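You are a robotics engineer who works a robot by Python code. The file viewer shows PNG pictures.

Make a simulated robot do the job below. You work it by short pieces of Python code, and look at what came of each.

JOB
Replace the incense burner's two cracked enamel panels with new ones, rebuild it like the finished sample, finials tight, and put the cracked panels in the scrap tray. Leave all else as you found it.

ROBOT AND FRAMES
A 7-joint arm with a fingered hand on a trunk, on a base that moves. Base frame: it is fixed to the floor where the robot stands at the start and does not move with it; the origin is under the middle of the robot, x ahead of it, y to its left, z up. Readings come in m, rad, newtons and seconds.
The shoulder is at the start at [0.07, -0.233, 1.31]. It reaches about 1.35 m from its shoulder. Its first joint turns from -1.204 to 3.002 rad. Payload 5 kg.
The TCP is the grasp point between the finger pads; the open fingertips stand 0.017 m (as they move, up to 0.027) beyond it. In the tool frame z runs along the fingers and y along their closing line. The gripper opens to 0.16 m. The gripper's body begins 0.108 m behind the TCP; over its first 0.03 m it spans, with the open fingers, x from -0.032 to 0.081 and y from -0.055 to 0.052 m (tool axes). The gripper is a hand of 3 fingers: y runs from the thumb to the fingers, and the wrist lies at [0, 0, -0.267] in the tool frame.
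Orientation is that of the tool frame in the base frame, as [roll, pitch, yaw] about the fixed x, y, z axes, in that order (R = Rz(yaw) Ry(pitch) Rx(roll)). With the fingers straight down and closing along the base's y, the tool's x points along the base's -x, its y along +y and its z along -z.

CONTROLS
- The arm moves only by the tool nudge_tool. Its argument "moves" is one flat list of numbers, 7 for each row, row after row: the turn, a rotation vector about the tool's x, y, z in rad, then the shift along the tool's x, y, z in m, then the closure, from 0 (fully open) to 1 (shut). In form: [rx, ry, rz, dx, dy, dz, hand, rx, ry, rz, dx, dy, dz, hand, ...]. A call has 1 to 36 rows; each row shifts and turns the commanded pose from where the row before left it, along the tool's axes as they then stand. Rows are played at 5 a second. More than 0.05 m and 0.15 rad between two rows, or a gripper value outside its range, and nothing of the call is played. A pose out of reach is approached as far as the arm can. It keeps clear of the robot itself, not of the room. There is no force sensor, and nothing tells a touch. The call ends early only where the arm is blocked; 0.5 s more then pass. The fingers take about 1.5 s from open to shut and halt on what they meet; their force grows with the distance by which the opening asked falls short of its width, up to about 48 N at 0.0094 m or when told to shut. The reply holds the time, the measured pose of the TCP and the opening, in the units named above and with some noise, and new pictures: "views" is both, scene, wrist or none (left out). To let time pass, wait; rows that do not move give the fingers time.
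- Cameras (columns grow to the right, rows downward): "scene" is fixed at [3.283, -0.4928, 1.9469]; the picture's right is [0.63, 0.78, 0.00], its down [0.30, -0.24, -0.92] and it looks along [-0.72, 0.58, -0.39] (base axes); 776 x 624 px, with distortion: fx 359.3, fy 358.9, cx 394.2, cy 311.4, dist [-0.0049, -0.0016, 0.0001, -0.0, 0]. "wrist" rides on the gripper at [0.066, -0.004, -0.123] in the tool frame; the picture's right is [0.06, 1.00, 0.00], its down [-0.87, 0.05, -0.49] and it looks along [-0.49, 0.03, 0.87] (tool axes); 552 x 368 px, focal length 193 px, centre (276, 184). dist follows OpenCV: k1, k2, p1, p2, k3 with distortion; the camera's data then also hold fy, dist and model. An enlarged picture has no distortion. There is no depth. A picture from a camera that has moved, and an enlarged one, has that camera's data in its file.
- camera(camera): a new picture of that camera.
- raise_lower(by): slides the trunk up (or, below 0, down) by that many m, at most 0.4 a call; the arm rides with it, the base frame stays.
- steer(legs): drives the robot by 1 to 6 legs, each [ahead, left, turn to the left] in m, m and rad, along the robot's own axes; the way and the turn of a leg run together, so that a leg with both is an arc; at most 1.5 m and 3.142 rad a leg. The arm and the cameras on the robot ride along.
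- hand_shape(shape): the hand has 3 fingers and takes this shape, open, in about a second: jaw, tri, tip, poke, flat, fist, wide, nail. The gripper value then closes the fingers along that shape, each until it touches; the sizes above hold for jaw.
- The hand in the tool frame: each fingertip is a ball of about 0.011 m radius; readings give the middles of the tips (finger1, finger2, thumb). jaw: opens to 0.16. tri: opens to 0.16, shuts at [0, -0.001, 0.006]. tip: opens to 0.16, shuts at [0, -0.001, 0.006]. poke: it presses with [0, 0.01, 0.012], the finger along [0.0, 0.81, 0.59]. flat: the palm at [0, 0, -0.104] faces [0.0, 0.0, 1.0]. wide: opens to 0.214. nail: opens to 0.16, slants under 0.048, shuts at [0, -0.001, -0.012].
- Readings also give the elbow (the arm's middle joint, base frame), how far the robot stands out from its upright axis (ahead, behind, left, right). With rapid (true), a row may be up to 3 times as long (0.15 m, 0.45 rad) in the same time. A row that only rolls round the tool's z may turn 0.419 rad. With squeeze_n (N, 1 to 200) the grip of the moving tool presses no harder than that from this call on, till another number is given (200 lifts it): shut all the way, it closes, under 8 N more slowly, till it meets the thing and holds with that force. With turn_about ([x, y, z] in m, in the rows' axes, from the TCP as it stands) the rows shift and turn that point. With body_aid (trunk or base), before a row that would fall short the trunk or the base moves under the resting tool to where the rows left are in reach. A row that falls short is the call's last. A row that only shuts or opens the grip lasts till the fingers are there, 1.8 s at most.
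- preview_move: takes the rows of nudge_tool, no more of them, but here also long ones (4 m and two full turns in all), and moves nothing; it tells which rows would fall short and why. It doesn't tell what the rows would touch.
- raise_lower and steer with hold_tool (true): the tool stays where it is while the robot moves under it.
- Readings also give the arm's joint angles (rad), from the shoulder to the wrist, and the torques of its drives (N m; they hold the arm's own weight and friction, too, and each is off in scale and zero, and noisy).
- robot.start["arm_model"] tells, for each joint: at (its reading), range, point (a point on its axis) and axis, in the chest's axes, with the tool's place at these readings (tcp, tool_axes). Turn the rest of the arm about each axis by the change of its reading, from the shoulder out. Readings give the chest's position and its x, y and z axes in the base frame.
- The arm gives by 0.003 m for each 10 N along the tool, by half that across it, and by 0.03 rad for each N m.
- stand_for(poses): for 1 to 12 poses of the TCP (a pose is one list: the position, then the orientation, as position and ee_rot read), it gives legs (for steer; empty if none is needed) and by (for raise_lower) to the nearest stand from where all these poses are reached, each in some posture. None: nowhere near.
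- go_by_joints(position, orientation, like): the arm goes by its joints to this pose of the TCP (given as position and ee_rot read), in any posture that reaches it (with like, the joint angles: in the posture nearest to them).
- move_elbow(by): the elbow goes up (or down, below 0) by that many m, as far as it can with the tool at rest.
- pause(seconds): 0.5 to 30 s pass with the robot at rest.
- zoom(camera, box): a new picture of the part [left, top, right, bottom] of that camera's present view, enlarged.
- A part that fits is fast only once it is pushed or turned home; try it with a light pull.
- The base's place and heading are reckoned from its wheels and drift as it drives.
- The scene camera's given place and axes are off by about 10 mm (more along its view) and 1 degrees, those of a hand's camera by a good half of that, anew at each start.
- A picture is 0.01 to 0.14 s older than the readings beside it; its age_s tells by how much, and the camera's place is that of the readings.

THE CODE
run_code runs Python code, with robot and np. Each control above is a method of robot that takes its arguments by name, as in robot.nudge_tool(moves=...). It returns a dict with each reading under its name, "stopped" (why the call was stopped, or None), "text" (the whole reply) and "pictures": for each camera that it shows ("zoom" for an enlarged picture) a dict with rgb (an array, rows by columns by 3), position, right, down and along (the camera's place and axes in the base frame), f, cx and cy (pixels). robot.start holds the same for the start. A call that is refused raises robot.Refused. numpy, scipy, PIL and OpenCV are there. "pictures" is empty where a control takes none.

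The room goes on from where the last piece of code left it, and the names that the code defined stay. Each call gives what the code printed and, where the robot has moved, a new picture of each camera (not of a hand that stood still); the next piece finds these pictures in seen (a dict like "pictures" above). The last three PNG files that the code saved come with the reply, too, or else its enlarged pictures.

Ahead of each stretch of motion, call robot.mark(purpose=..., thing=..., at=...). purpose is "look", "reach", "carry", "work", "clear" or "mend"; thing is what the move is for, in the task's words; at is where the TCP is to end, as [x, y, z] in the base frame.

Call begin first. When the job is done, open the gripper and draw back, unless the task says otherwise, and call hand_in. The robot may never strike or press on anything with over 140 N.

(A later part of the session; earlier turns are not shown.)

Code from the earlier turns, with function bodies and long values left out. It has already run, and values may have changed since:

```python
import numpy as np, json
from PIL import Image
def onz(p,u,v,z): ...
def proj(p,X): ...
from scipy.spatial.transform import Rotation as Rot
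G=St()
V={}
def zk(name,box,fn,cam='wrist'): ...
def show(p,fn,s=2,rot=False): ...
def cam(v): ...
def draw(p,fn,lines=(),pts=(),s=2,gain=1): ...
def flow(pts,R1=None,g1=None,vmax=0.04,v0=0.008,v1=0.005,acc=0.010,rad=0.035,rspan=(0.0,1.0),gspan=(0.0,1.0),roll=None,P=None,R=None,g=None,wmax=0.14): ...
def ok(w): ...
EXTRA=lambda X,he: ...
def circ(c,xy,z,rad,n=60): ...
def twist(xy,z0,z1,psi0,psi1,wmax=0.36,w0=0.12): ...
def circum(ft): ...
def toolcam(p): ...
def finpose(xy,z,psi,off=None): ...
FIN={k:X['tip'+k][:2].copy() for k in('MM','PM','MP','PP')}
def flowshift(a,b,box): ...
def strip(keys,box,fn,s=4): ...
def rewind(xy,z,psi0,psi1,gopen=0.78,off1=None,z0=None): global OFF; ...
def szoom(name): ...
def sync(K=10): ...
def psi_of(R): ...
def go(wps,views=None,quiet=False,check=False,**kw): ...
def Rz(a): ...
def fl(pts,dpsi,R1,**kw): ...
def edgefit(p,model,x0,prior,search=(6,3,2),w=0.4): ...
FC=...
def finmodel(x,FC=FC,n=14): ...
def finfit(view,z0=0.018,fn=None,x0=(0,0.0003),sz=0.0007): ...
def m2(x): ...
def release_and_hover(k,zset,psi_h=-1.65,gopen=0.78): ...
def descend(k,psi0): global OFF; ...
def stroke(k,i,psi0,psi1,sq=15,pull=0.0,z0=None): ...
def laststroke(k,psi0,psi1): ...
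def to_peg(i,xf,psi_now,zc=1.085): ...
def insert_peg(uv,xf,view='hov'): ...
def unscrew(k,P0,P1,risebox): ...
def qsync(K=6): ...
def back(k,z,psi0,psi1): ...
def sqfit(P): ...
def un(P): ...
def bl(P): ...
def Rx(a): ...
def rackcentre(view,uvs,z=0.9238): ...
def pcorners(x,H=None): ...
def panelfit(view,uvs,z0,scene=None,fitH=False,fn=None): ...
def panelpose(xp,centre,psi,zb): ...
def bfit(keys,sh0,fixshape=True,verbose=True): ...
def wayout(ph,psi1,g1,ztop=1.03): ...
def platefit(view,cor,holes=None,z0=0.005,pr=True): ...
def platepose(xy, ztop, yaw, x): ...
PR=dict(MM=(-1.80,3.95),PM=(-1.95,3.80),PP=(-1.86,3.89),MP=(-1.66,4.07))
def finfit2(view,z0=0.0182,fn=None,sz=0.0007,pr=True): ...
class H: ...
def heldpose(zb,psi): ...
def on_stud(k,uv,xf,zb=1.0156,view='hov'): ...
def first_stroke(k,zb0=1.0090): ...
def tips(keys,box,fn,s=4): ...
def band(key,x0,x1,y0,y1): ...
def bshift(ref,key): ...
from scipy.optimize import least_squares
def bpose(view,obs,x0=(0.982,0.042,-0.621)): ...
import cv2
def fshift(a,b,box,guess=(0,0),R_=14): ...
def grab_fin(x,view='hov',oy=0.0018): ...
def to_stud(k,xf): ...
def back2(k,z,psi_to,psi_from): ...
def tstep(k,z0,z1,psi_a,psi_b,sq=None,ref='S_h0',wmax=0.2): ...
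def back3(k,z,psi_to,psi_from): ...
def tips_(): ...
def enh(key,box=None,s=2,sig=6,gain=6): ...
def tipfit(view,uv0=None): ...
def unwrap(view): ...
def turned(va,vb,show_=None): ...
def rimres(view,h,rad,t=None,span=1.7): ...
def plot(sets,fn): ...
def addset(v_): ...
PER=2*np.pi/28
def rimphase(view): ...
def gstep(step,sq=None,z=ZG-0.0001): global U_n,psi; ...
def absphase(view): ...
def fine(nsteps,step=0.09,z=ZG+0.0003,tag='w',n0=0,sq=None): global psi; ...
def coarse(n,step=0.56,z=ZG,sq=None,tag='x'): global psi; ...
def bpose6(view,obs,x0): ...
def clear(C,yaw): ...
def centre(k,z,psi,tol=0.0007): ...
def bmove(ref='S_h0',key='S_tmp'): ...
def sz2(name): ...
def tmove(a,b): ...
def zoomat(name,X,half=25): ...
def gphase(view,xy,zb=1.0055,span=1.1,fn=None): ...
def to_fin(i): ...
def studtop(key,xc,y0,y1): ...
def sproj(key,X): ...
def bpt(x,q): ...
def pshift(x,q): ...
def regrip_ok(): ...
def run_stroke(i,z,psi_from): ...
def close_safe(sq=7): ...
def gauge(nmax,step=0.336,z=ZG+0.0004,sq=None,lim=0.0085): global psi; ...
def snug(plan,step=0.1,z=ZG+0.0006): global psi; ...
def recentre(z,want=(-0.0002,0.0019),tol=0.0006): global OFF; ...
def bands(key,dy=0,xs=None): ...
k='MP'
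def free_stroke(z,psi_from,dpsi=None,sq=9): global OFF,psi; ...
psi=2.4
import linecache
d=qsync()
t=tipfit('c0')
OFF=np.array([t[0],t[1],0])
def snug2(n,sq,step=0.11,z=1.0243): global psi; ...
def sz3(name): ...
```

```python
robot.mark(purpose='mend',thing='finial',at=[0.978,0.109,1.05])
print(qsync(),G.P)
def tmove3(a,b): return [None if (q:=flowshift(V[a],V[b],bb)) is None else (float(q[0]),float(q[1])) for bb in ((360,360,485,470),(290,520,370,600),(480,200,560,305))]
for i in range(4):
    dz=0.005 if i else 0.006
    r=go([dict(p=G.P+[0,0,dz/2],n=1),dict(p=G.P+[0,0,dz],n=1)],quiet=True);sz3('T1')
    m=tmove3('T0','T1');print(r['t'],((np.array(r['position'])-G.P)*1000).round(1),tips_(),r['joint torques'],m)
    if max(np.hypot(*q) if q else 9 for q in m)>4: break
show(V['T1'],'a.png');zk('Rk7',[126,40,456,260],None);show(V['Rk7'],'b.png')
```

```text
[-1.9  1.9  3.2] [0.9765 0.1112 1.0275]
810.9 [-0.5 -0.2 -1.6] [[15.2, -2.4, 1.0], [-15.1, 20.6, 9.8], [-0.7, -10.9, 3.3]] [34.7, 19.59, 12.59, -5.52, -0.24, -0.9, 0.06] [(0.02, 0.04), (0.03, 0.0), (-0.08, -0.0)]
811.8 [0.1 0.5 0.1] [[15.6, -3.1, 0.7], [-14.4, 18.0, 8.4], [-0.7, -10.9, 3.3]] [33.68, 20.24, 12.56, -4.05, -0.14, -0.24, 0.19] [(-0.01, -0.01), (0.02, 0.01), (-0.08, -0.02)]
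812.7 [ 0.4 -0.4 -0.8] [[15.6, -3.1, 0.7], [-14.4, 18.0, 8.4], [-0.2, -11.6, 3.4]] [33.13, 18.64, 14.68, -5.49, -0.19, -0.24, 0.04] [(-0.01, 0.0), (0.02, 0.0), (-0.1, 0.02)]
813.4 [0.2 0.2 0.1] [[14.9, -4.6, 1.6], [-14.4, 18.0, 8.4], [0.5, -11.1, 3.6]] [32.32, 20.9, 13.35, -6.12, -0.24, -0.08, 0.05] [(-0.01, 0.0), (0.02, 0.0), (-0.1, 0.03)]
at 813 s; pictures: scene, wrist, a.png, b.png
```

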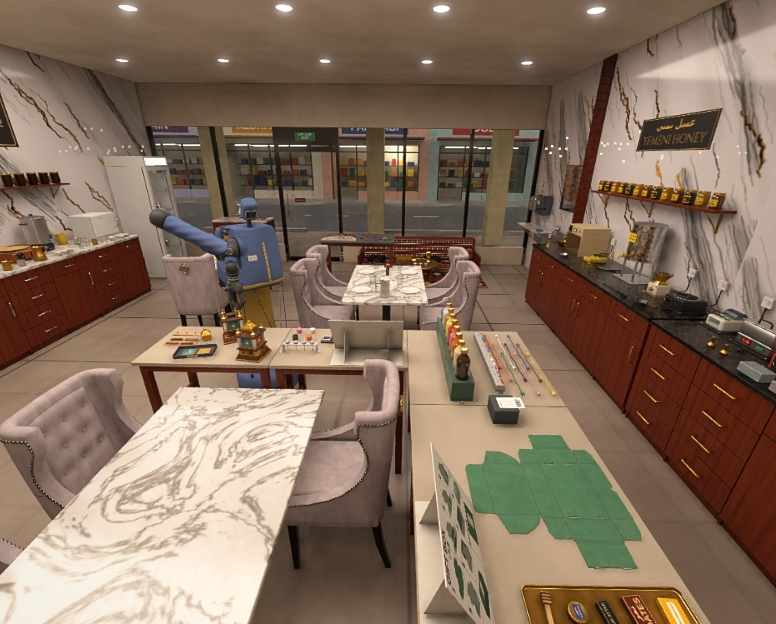

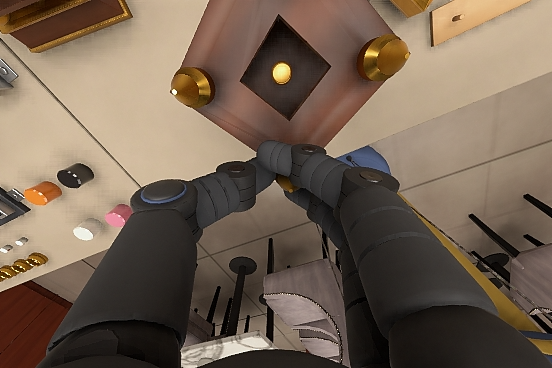

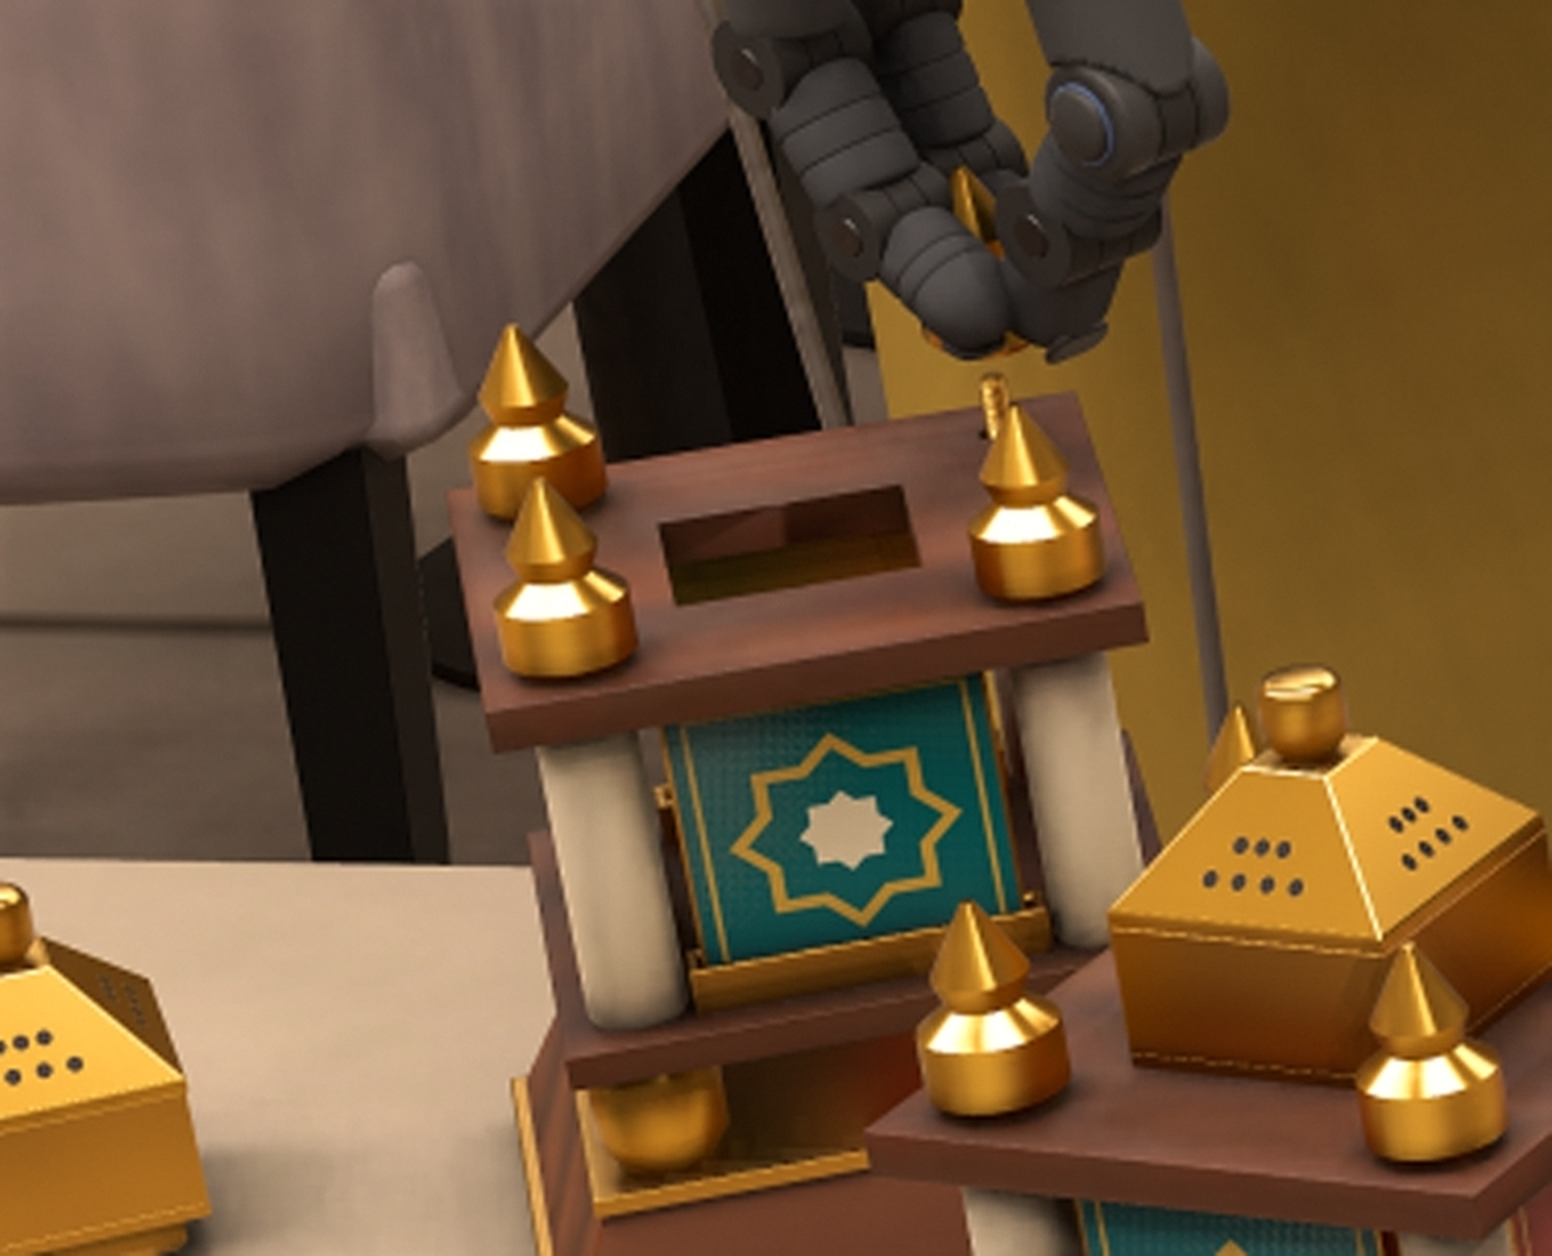

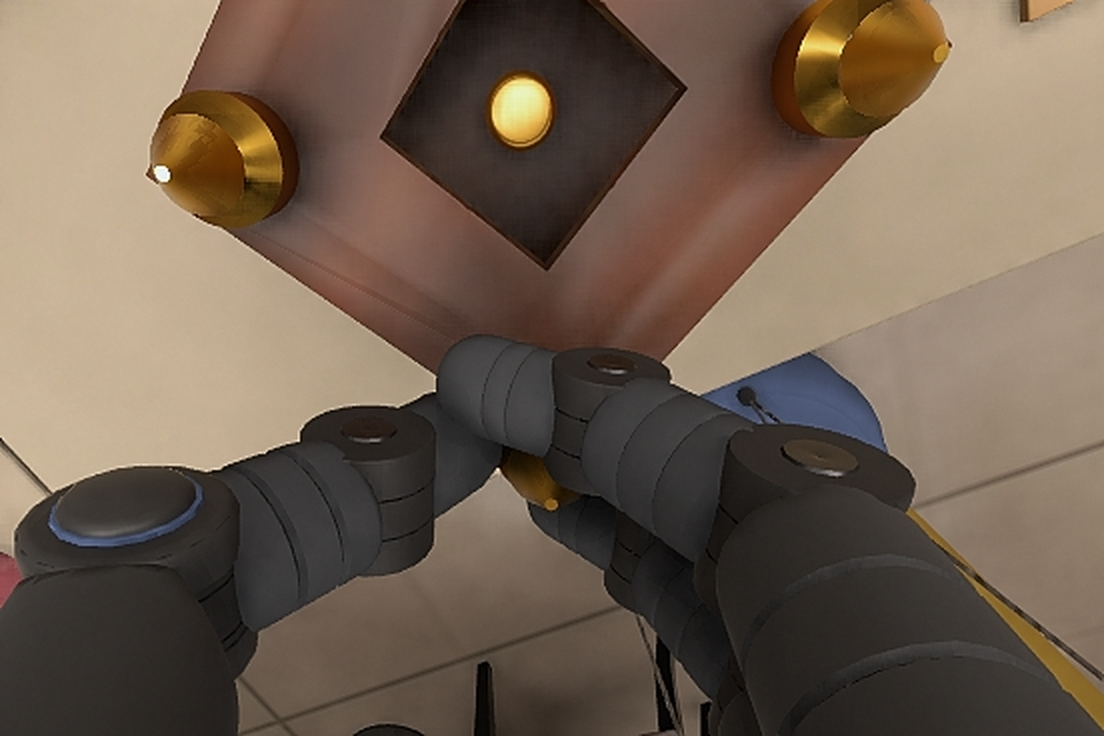

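```python
zk('w1',[250,155,322,203],None);show(V['w1'],'a.png')
V['S_z9']=robot.zoom(camera='scene',box=[229,302,247,316])['pictures']['zoom'];Image.fromarray(V['S_z9']['rgb']).save('b.png')
zk('Rk8',[126,0,456,220],None);show(V['Rk8'],'c.png')
print(G.P,G.last['position'],G.last['ee_rot'])
```

```text
[0.9765 0.1112 1.0485] [0.9767, 0.1114, 1.0486] [3.14, 0.01, -1.191]
at 813 s; pictures: a.png, b.png, c.png
```

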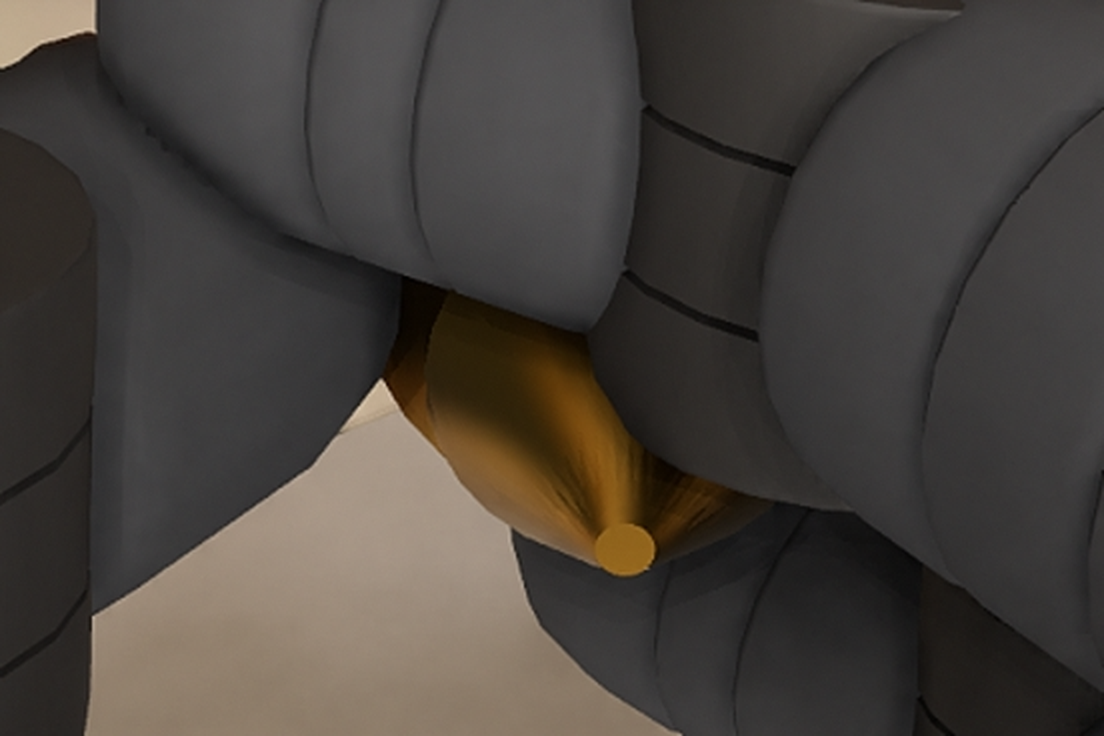

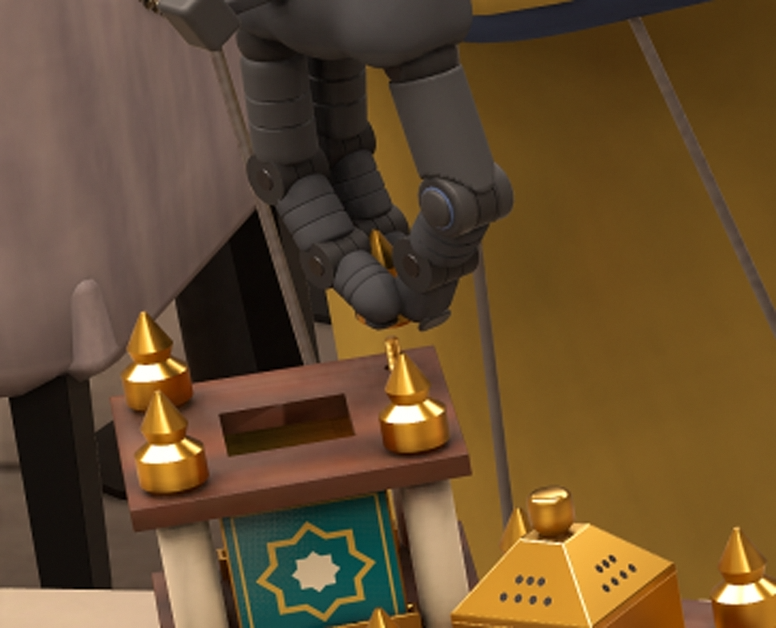

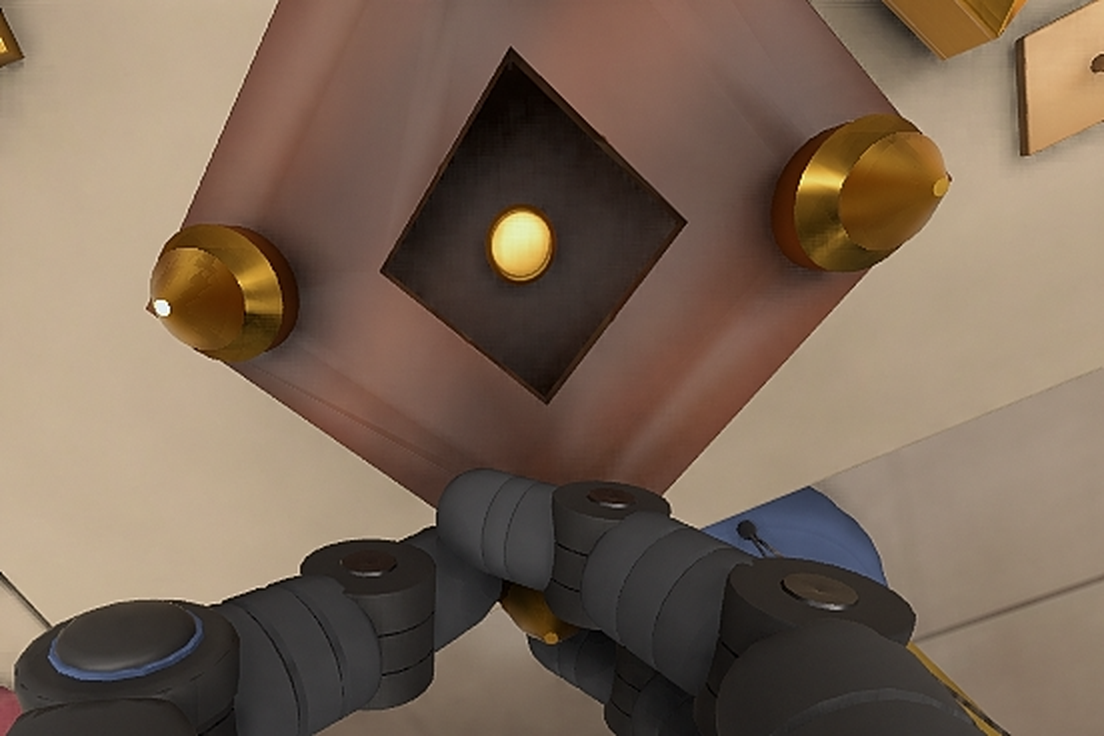

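```python
bx,F=bpose('Rk8',[('PP',.046,1.0478,(161.5,308)),('MM',.046,1.0478,(940,187)),('PM',.0245,1.0055,(510,46)),('MM',.0245,1.0055,(688,222)),('MP',.0245,1.0055,(547,404)),('PP',.0245,1.0055,(380,271))],x0=(0.99,0.06,-0.1))
print({q:F[q].round(4) for q in F})
szoom('S_u1');c=cam('S_u1')
for q in F: print(q,(2*proj(c,np.array([[*F[q],1.0055],[*F[q],1.0196],[*F[q],1.0478]]))).round(0).tolist())
show(V['S_u1'],'a.png')
im=Image.fromarray(V['S_u1']['rgb']).crop((470,90,610,250)).resize((1120,1280),Image.BICUBIC)
a=np.array(im).astype(float);a=(255*(a/255)**0.7).astype(np.uint8);Image.fromarray(a).save('b.png')
a=np.array(Image.fromarray(V['w1']['rgb']).crop((170,120,410,310)).resize((1200,950),Image.BICUBIC)).astype(float);Image.fromarray((255*(a/255)**0.55).astype(np.uint8)).save('c.png')
```

```text
burner [ 0.9992  0.0519 -0.2067 -0.0001] rms 0.9
{'MM': array([0.9447, 0.0164]), 'PM': array([ 1.0348, -0.0025]), 'MP': array([0.9636, 0.1064]), 'PP': array([1.0537, 0.0875])}
MM [[599.0, 561.0], [587.0, 499.0], [564.0, 376.0]]
PM [[629.0, 724.0], [617.0, 661.0], [593.0, 533.0]]
MP [[1068.0, 488.0], [1057.0, 427.0], [1037.0, 305.0]]
PP [[1113.0, 646.0], [1102.0, 583.0], [1081.0, 458.0]]
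at 813 s; pictures: a.png, b.png, c.png
```

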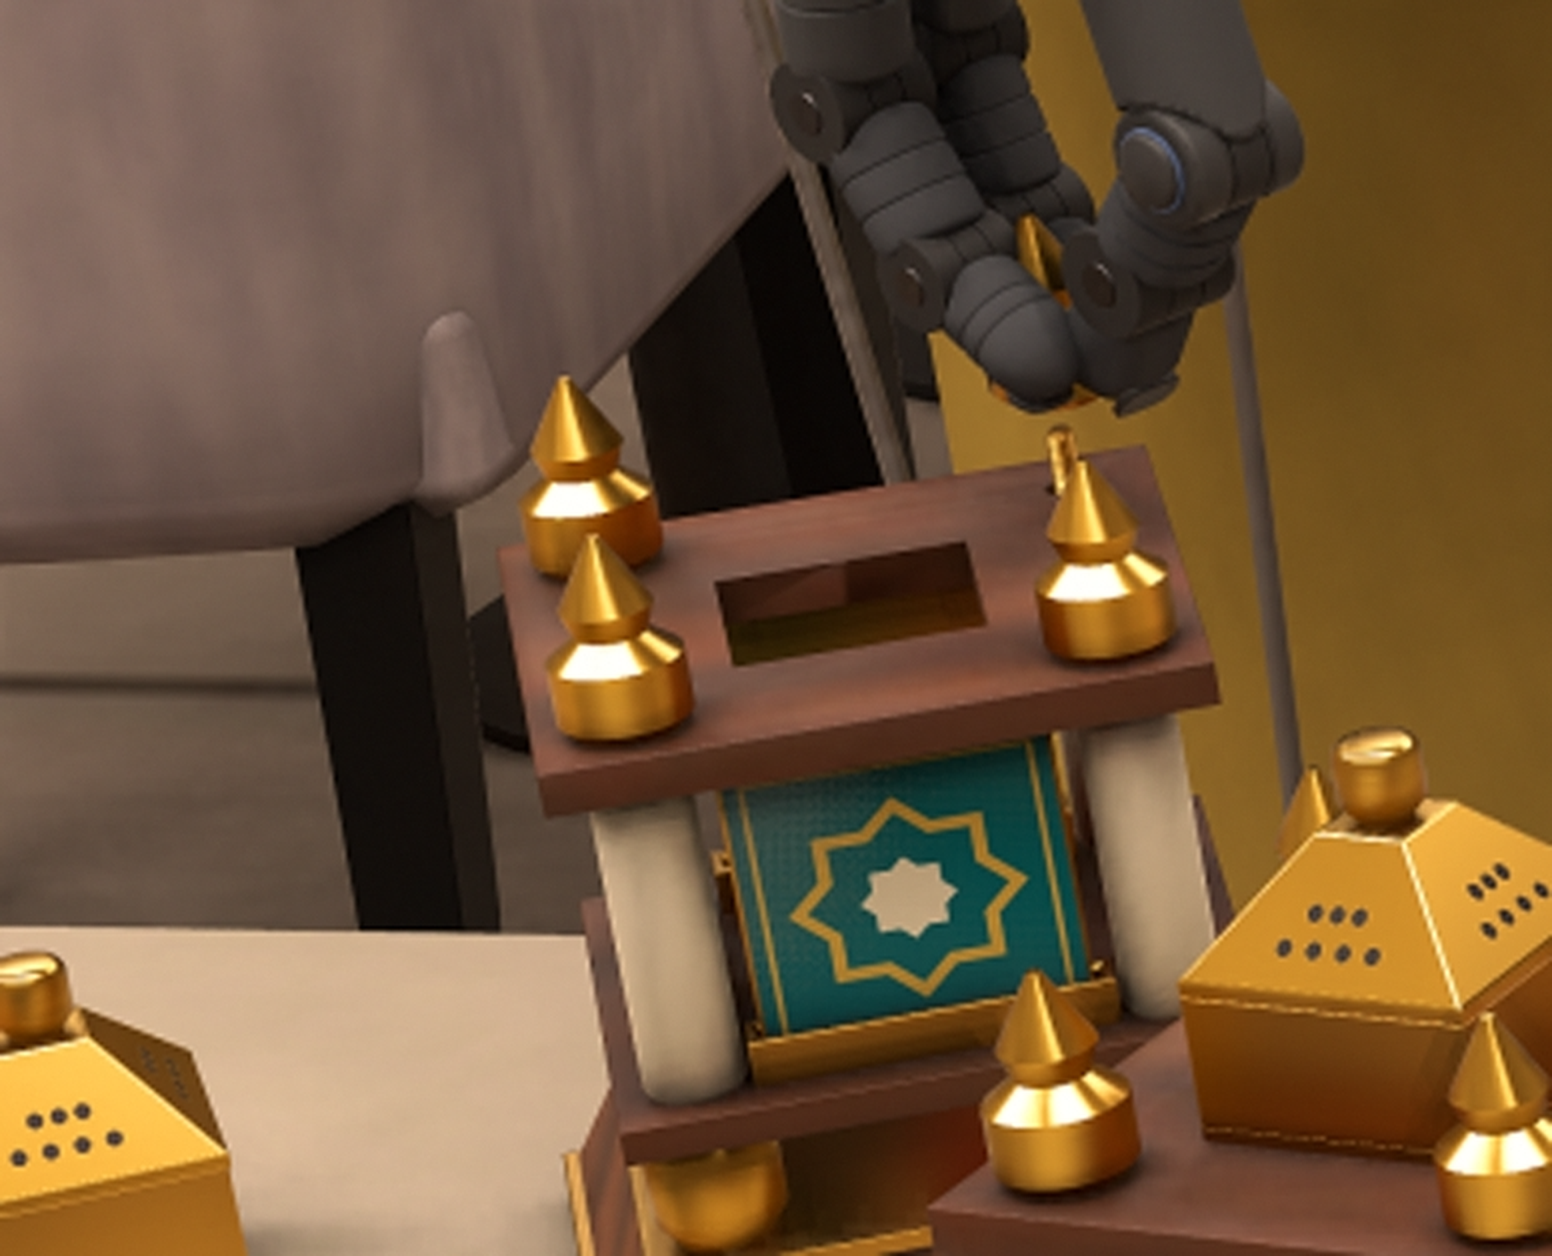

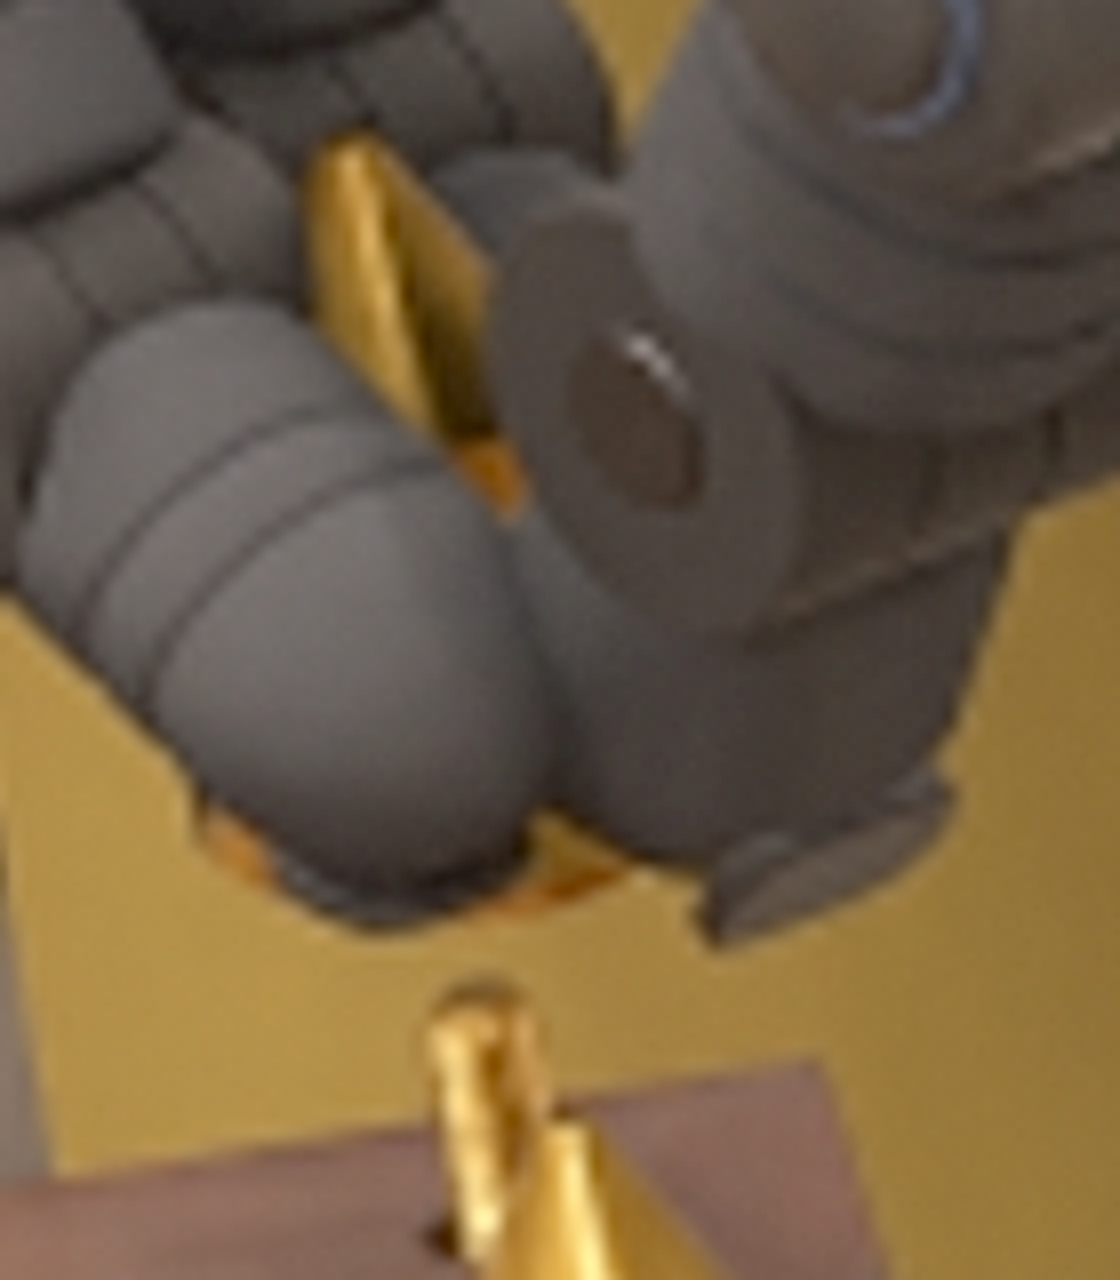

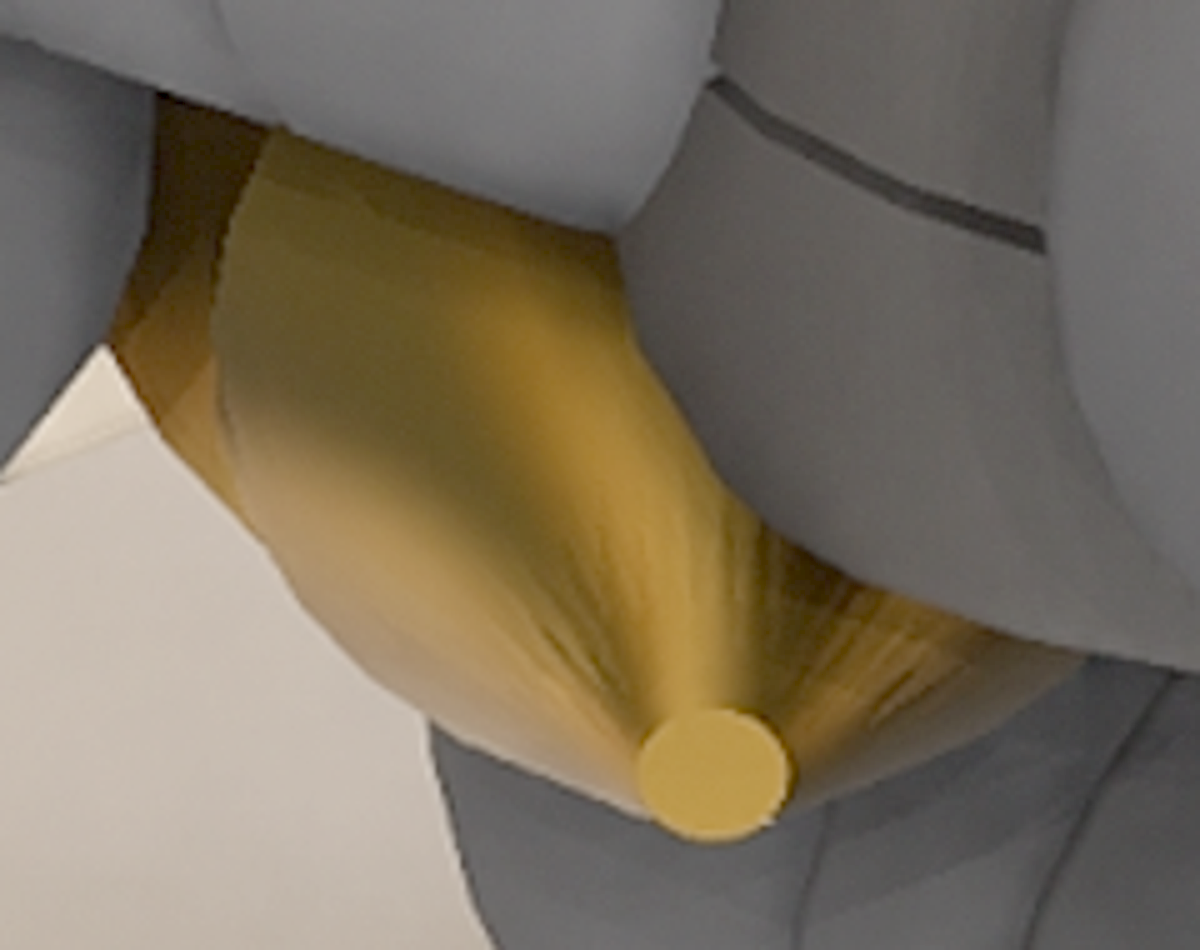

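```python
tc=toolcam(V['w1']);Rt,Pt=cam('w1')['tool'];sc=cam('S_u1')
cw=lambda L:np.array(L)/5+[170,120]
bul=cw([(275,130),(245,190),(222,250),(215,330),(222,410),(237,490),(268,555),(300,605),(340,650),(385,688)])
sho=cw([(107,345),(135,395),(162,437),(200,480),(245,525)])
tipr=cw([(639,772),(791,774),(718,707),(715,842)])
cone=cw([(470,742),(560,782),(630,812),(830,797),(930,752),(1000,715)])
cs=lambda L:np.array(L)/8+[470,90]-[0.7,0.6]
def ring(x,h,r_,n=720): return finmodel(x,[(h,r_,[(-180,180)])],n)[0]
def dcur(uv,pts):
    from matplotlib.path import Path
def sd(uv,pts):
    hull=cv2.convexHull((uv*100).astype(np.float32));return np.array([cv2.pointPolygonTest(hull,(float(p[0]*100),float(p[1]*100)),True)/100 for p in pts])
def resid(x):
    w_=lambda P:Pt+P@Rt.T
    r=[sd(proj(tc,ring(x,0.02778,0.00898)*1),bul)/0.5,sd(proj(tc,ring(x,0.01654,0.01291)),sho)/0.5,sd(proj(tc,ring(x,0.0426,0.0013)),tipr)/0.3,
       sd(proj(tc,np.vstack([ring(x,0.0426,0.0013),ring(x,0.02778,0.00898)])),cone)/0.7]
    tip=w_(ring(x,0.0426,0.0,2)[:1]);r.append((proj(sc,tip)[0]-cs([(347,142)])[0])/0.7)
    r.append(sd(proj(sc,w_(np.vstack([ring(x,0.0,0.0108),ring(x,0.0034,0.01291),ring(x,0.0165,0.01291)]))),cs([(205,835),(235,872),(275,892),(480,922),(540,912),(625,880)]))/0.8)
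    return np.concatenate(r)
s=least_squares(resid,[-0.003,0.006,0.02,0,0],x_scale=[.001,.001,.001,.03,.03],diff_step=None,jac=lambda x:np.array([(resid(x+e)-resid(x-e))/(2*e.sum()) for e in np.diag([5e-5]*3+[2e-3]*2)]).T)
xf=s.x;print((xf[:3]*1000).round(2),xf[3:].round(3),s.fun.round(1));print('sd',(np.sqrt(np.diag(np.linalg.inv(s.jac.T@s.jac)))*1000).round(2))
print('base',Pt+Rt@xf[:3],'tip',Pt+Rt@ring(xf,0.0426,0,2)[0],'stud',F['MP'])
draw(tc,'a.png',[proj(tc,ring(xf,h,r_,60)) for h,r_,_ in FC],[],gain=1.5)
```

```text
[ 0.05 12.2  20.05] [-0.063 -0.033] [ 0.3  0.7 -0.4  1.6  2.7  0.5  0.8  0.3  0.4  1.  -0.  -0.5 -1.6 -1.2
 -1.7  2.8  4.4  2.9  1.3  0.6  0.6  0.7  1.4  1.7  1.9  2.  -2.3 -0.3
 -0.3  1.7  2.3  2.2  2.4]
sd [0.1  0.05 0.16 1.45 1.58]
base [0.9664 0.107  1.0288] tip [0.9697 0.1063 1.0712] stud [0.9636 0.1064]
at 813 s; pictures: a.png
```

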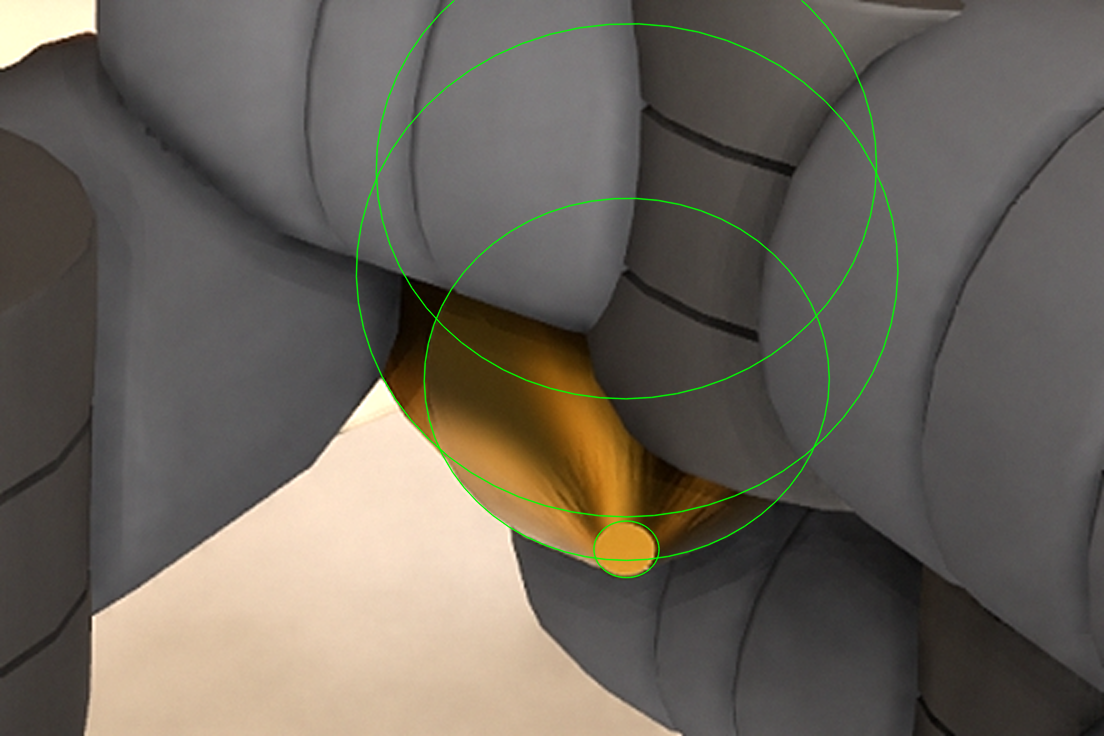

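```python
def ov(view,curves,box,fn,s=8,bias=(0.7,0.6)):
    im=np.array(Image.fromarray(V[view]['rgb']).crop(box).resize(((box[2]-box[0])*s,(box[3]-box[1])*s),Image.BICUBIC)).astype(float);im=(255*(im/255)**0.7).astype(np.uint8).copy()
    for P in curves: cv2.polylines(im,[np.round((proj(cam(view),P)+bias-box[:2])*s).astype(np.int32)],False,(0,255,0),1,cv2.LINE_AA)
    Image.fromarray(im).save(fn)
w_=lambda P:Pt+P@Rt.T
an=np.linspace(0,2*np.pi,60);hc=lambda xy,z,r_:np.c_[xy[0]+r_*np.cos(an),xy[1]+r_*np.sin(an),0*an+z]
cur=[w_(ring(xf,h,r_,60)) for h,r_ in ((0,0.0108),(0.0034,0.01291),(0.02778,0.00898),(0.0426,0.0013))]+[hc(F['MP'],z_,0.003) for z_ in (1.0055,1.0196)]+[hc(F['PP'],1.0052+h,r_) for h,r_ in ((0,0.0108),(0.0034,0.01291),(0.01654,0.01291),(0.02778,0.00898),(0.0426,0.0013))]
ov('S_u1',cur,(470,90,610,340),'a.png',s=5)
```

```text
at 813 s; pictures: a.png
```

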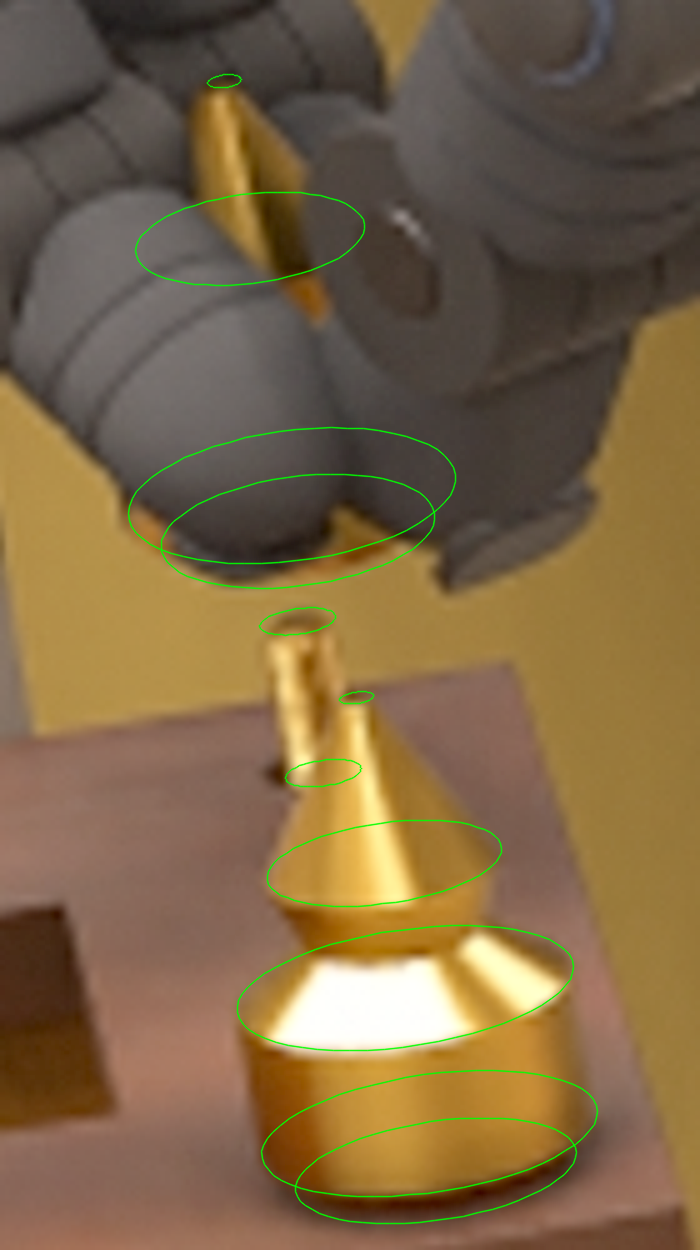

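```python
def resid(y):
    x=y[:5];w_=lambda P:Pt+y[5:8]+P@Rt.T
    r=[sd(proj(tc,ring(x,0.02778,0.00898)*1),bul)/0.5,sd(proj(tc,ring(x,0.01654,0.01291)),sho)/0.5,sd(proj(tc,ring(x,0.0426,0.00124)),tipr)/0.3,
       sd(proj(tc,np.vstack([ring(x,0.0426,0.00124),ring(x,0.02778,0.00898)])),cone)/0.7]
    tip=w_(ring(x,0.0426,0.0,2)[:1]);r.append((proj(sc,tip)[0]-cs([(347,146)])[0])/0.6)
    r.append(sd(proj(sc,w_(np.vstack([ring(x,0.0028,0.0125),ring(x,0.0034,0.01291),ring(x,0.0165,0.01291)]))),cs([(200,830),(235,872),(275,892),(480,922),(540,912),(625,880)]))/0.7)
    r.append(y[5:8]/0.0005)
    return np.concatenate(r)
s=least_squares(resid,[*xf,0,0,0],x_scale=[.001,.001,.001,.03,.03,.001,.001,.001],jac=lambda x:np.array([(resid(x+e)-resid(x-e))/(2*e.sum()) for e in np.diag([5e-5]*3+[2e-3]*2+[5e-5]*3)]).T)
xf=s.x[:5];print((xf[:3]*1000).round(2),xf[3:].round(3),(s.x[5:]*1000).round(2),s.fun.round(1));print('sd',(np.sqrt(np.diag(np.linalg.inv(s.jac.T@s.jac)))*1000).round(2))
print('base',Pt+Rt@xf[:3],'tip',Pt+Rt@ring(xf,0.0426,0,2)[0],'stud',F['MP'],'scene stud',onz(sc,530.6-0.7,214.5-0.6,1.0196))
print(Pt,G.P,Rot.from_matrix(Rt@G.R.T).as_rotvec())
```

```text
[-0.52 12.16 21.14] [-0.06  -0.031] [-0.21 -0.61  0.11] [-1.  -0.3 -1.2  1.1  2.5  0.5  0.8  0.4  0.5  0.9  0.4 -0.1 -1.1 -0.8
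 -1.3  0.1  0.9 -0.  -1.2  0.4  0.1 -0.1  0.2  0.5  0.5  2.1 -0.6 -0.4
  1.5  2.  -1.  -1.1 -0.2 -0.4 -1.2  0.2]
sd [0.16 0.05 0.29 1.72 1.68 0.47 0.2  0.29]
base [0.9662 0.1075 1.0277] tip [0.9693 0.1069 1.0702] stud [0.9636 0.1064] scene stud [0.9643 0.1065 1.0196]
[0.9778 0.1114 1.0488] [0.9765 0.1112 1.0485] [ 0.0027  0.0001 -0.0013]
at 813 s; pictures: none, as the robot has not moved
```

```python
R8,P8=cam('Rk8')['tool'];st=R8.T@(np.array([*F['MP'],1.0196])-P8);print('Rk8 pose',P8,Rot.from_matrix(R8@G.R.T).as_rotvec(),'stud top in tool',(st*1000).round(2))
# several fresh readings of the pose
Ps=[];Rs=[]
for i in range(8):
    zk('tmp',[250,155,322,203],None);R_,P_=cam('tmp')['tool'];Ps.append(P_);Rs.append(Rot.from_matrix(R_@G.R.T).as_rotvec())
print(np.mean(Ps,0),np.std(Ps,0),np.mean(Rs,0),np.std(Rs,0))
Pm=np.mean(Ps,0);Rm_=Rot.from_rotvec(np.mean(Rs,0)).as_matrix()@G.R
print('stud',Pm+Rm_@st,'base',Pm+Rm_@xf[:3])
```

```text
Rk8 pose [0.9778 0.1114 1.0488] [ 0.0027  0.0001 -0.0013] stud top in tool [-0.37 14.97 29.21]
[0.9778 0.1114 1.0488] [0. 0. 0.] [ 0.0027  0.0001 -0.0013] [0. 0. 0.]
stud [0.9636 0.1064 1.0196] base [0.9662 0.1075 1.0277]
at 813 s; pictures: 1713_zoom.png, 1714_zoom.png, 1715_zoom.png
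```

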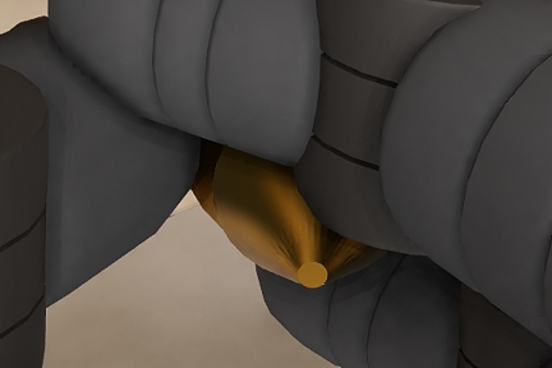

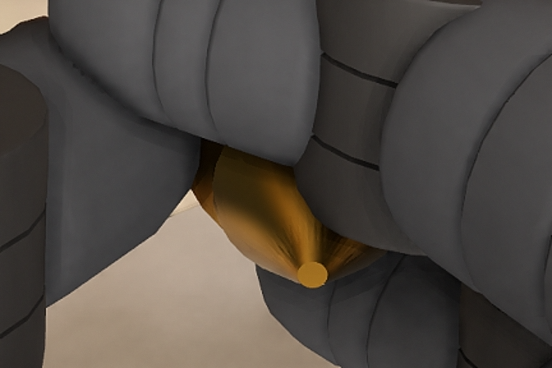

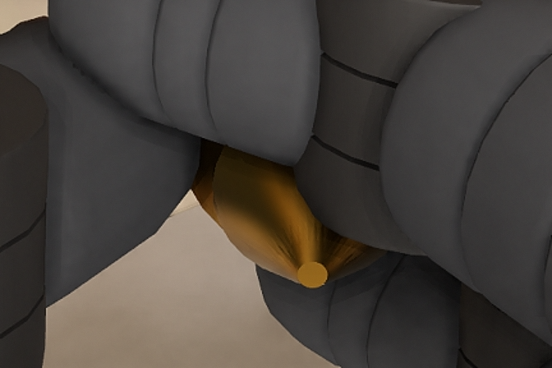

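```python
qsync();e=Pt-G.P;eR=Rt@G.R.T
H.k='MP';H.b=xf[:3].copy();H.Rrel=Rot.from_rotvec([xf[3],xf[4],0]).as_matrix()
stud=np.array([0.9643,0.1068]);H.xy=stud-e[:2];psi=float(np.arctan2(-G.R[1,0],-G.R[0,0]));print(psi,e)
pp,R1=heldpose(1.0220,psi);robot.mark(purpose='mend',thing='finial',at=list(pp))
r=go(flow([pp],R1=R1,vmax=0.004,v0=0.002,v1=0.0015,acc=0.002)+[dict(n=1)],check=True);print(tips_(),r['joint torques'])
zk('w2',[250,155,322,203],None);zk('Rk9',[126,0,456,220],None);szoom('S_u2')
Rt,Pt=cam('w2')['tool'];print('base',Pt+Rt@xf[:3],Pt-G.P)
draw(toolcam(V['w2']),'b.png',[proj(tc,ring(xf,h,r_,60)) for h,r_,_ in FC],[],gain=1.5)
cur=[w_(ring(xf,h,r_,60)) for h,r_ in ((0.0034,0.01291),(0.02778,0.00898),(0.0426,0.0013))]+[hc(stud,z_,0.003) for z_ in (1.0055,1.0196)]
ov('S_u2',cur,(470,100,610,260),'a.png',s=7);show(V['Rk9'],'c.png')
```

```text
1.9515428855175363 [ 0.0009 -0.      0.0003]
t 814.7 pos [0.972  0.1116 1.0434] err mm [-1.4  0.6 -0.4] rot err [-0.002  0.002  0.001] w 0.0001 q [-0.639, 2.32, 0.527, 2.227, -0.998, 0.236, -0.724]
[[14.9, -4.6, 1.6], [-14.4, 18.0, 8.4], [0.5, -11.1, 3.6]] [32.42, 18.65, 12.81, -5.45, -0.22, -0.33, 0.12]
base [0.9629 0.1071 1.0221] [-0.0005  0.0004  0.0001]
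at 815 s; pictures: scene, wrist, b.png, a.png, c.png
```

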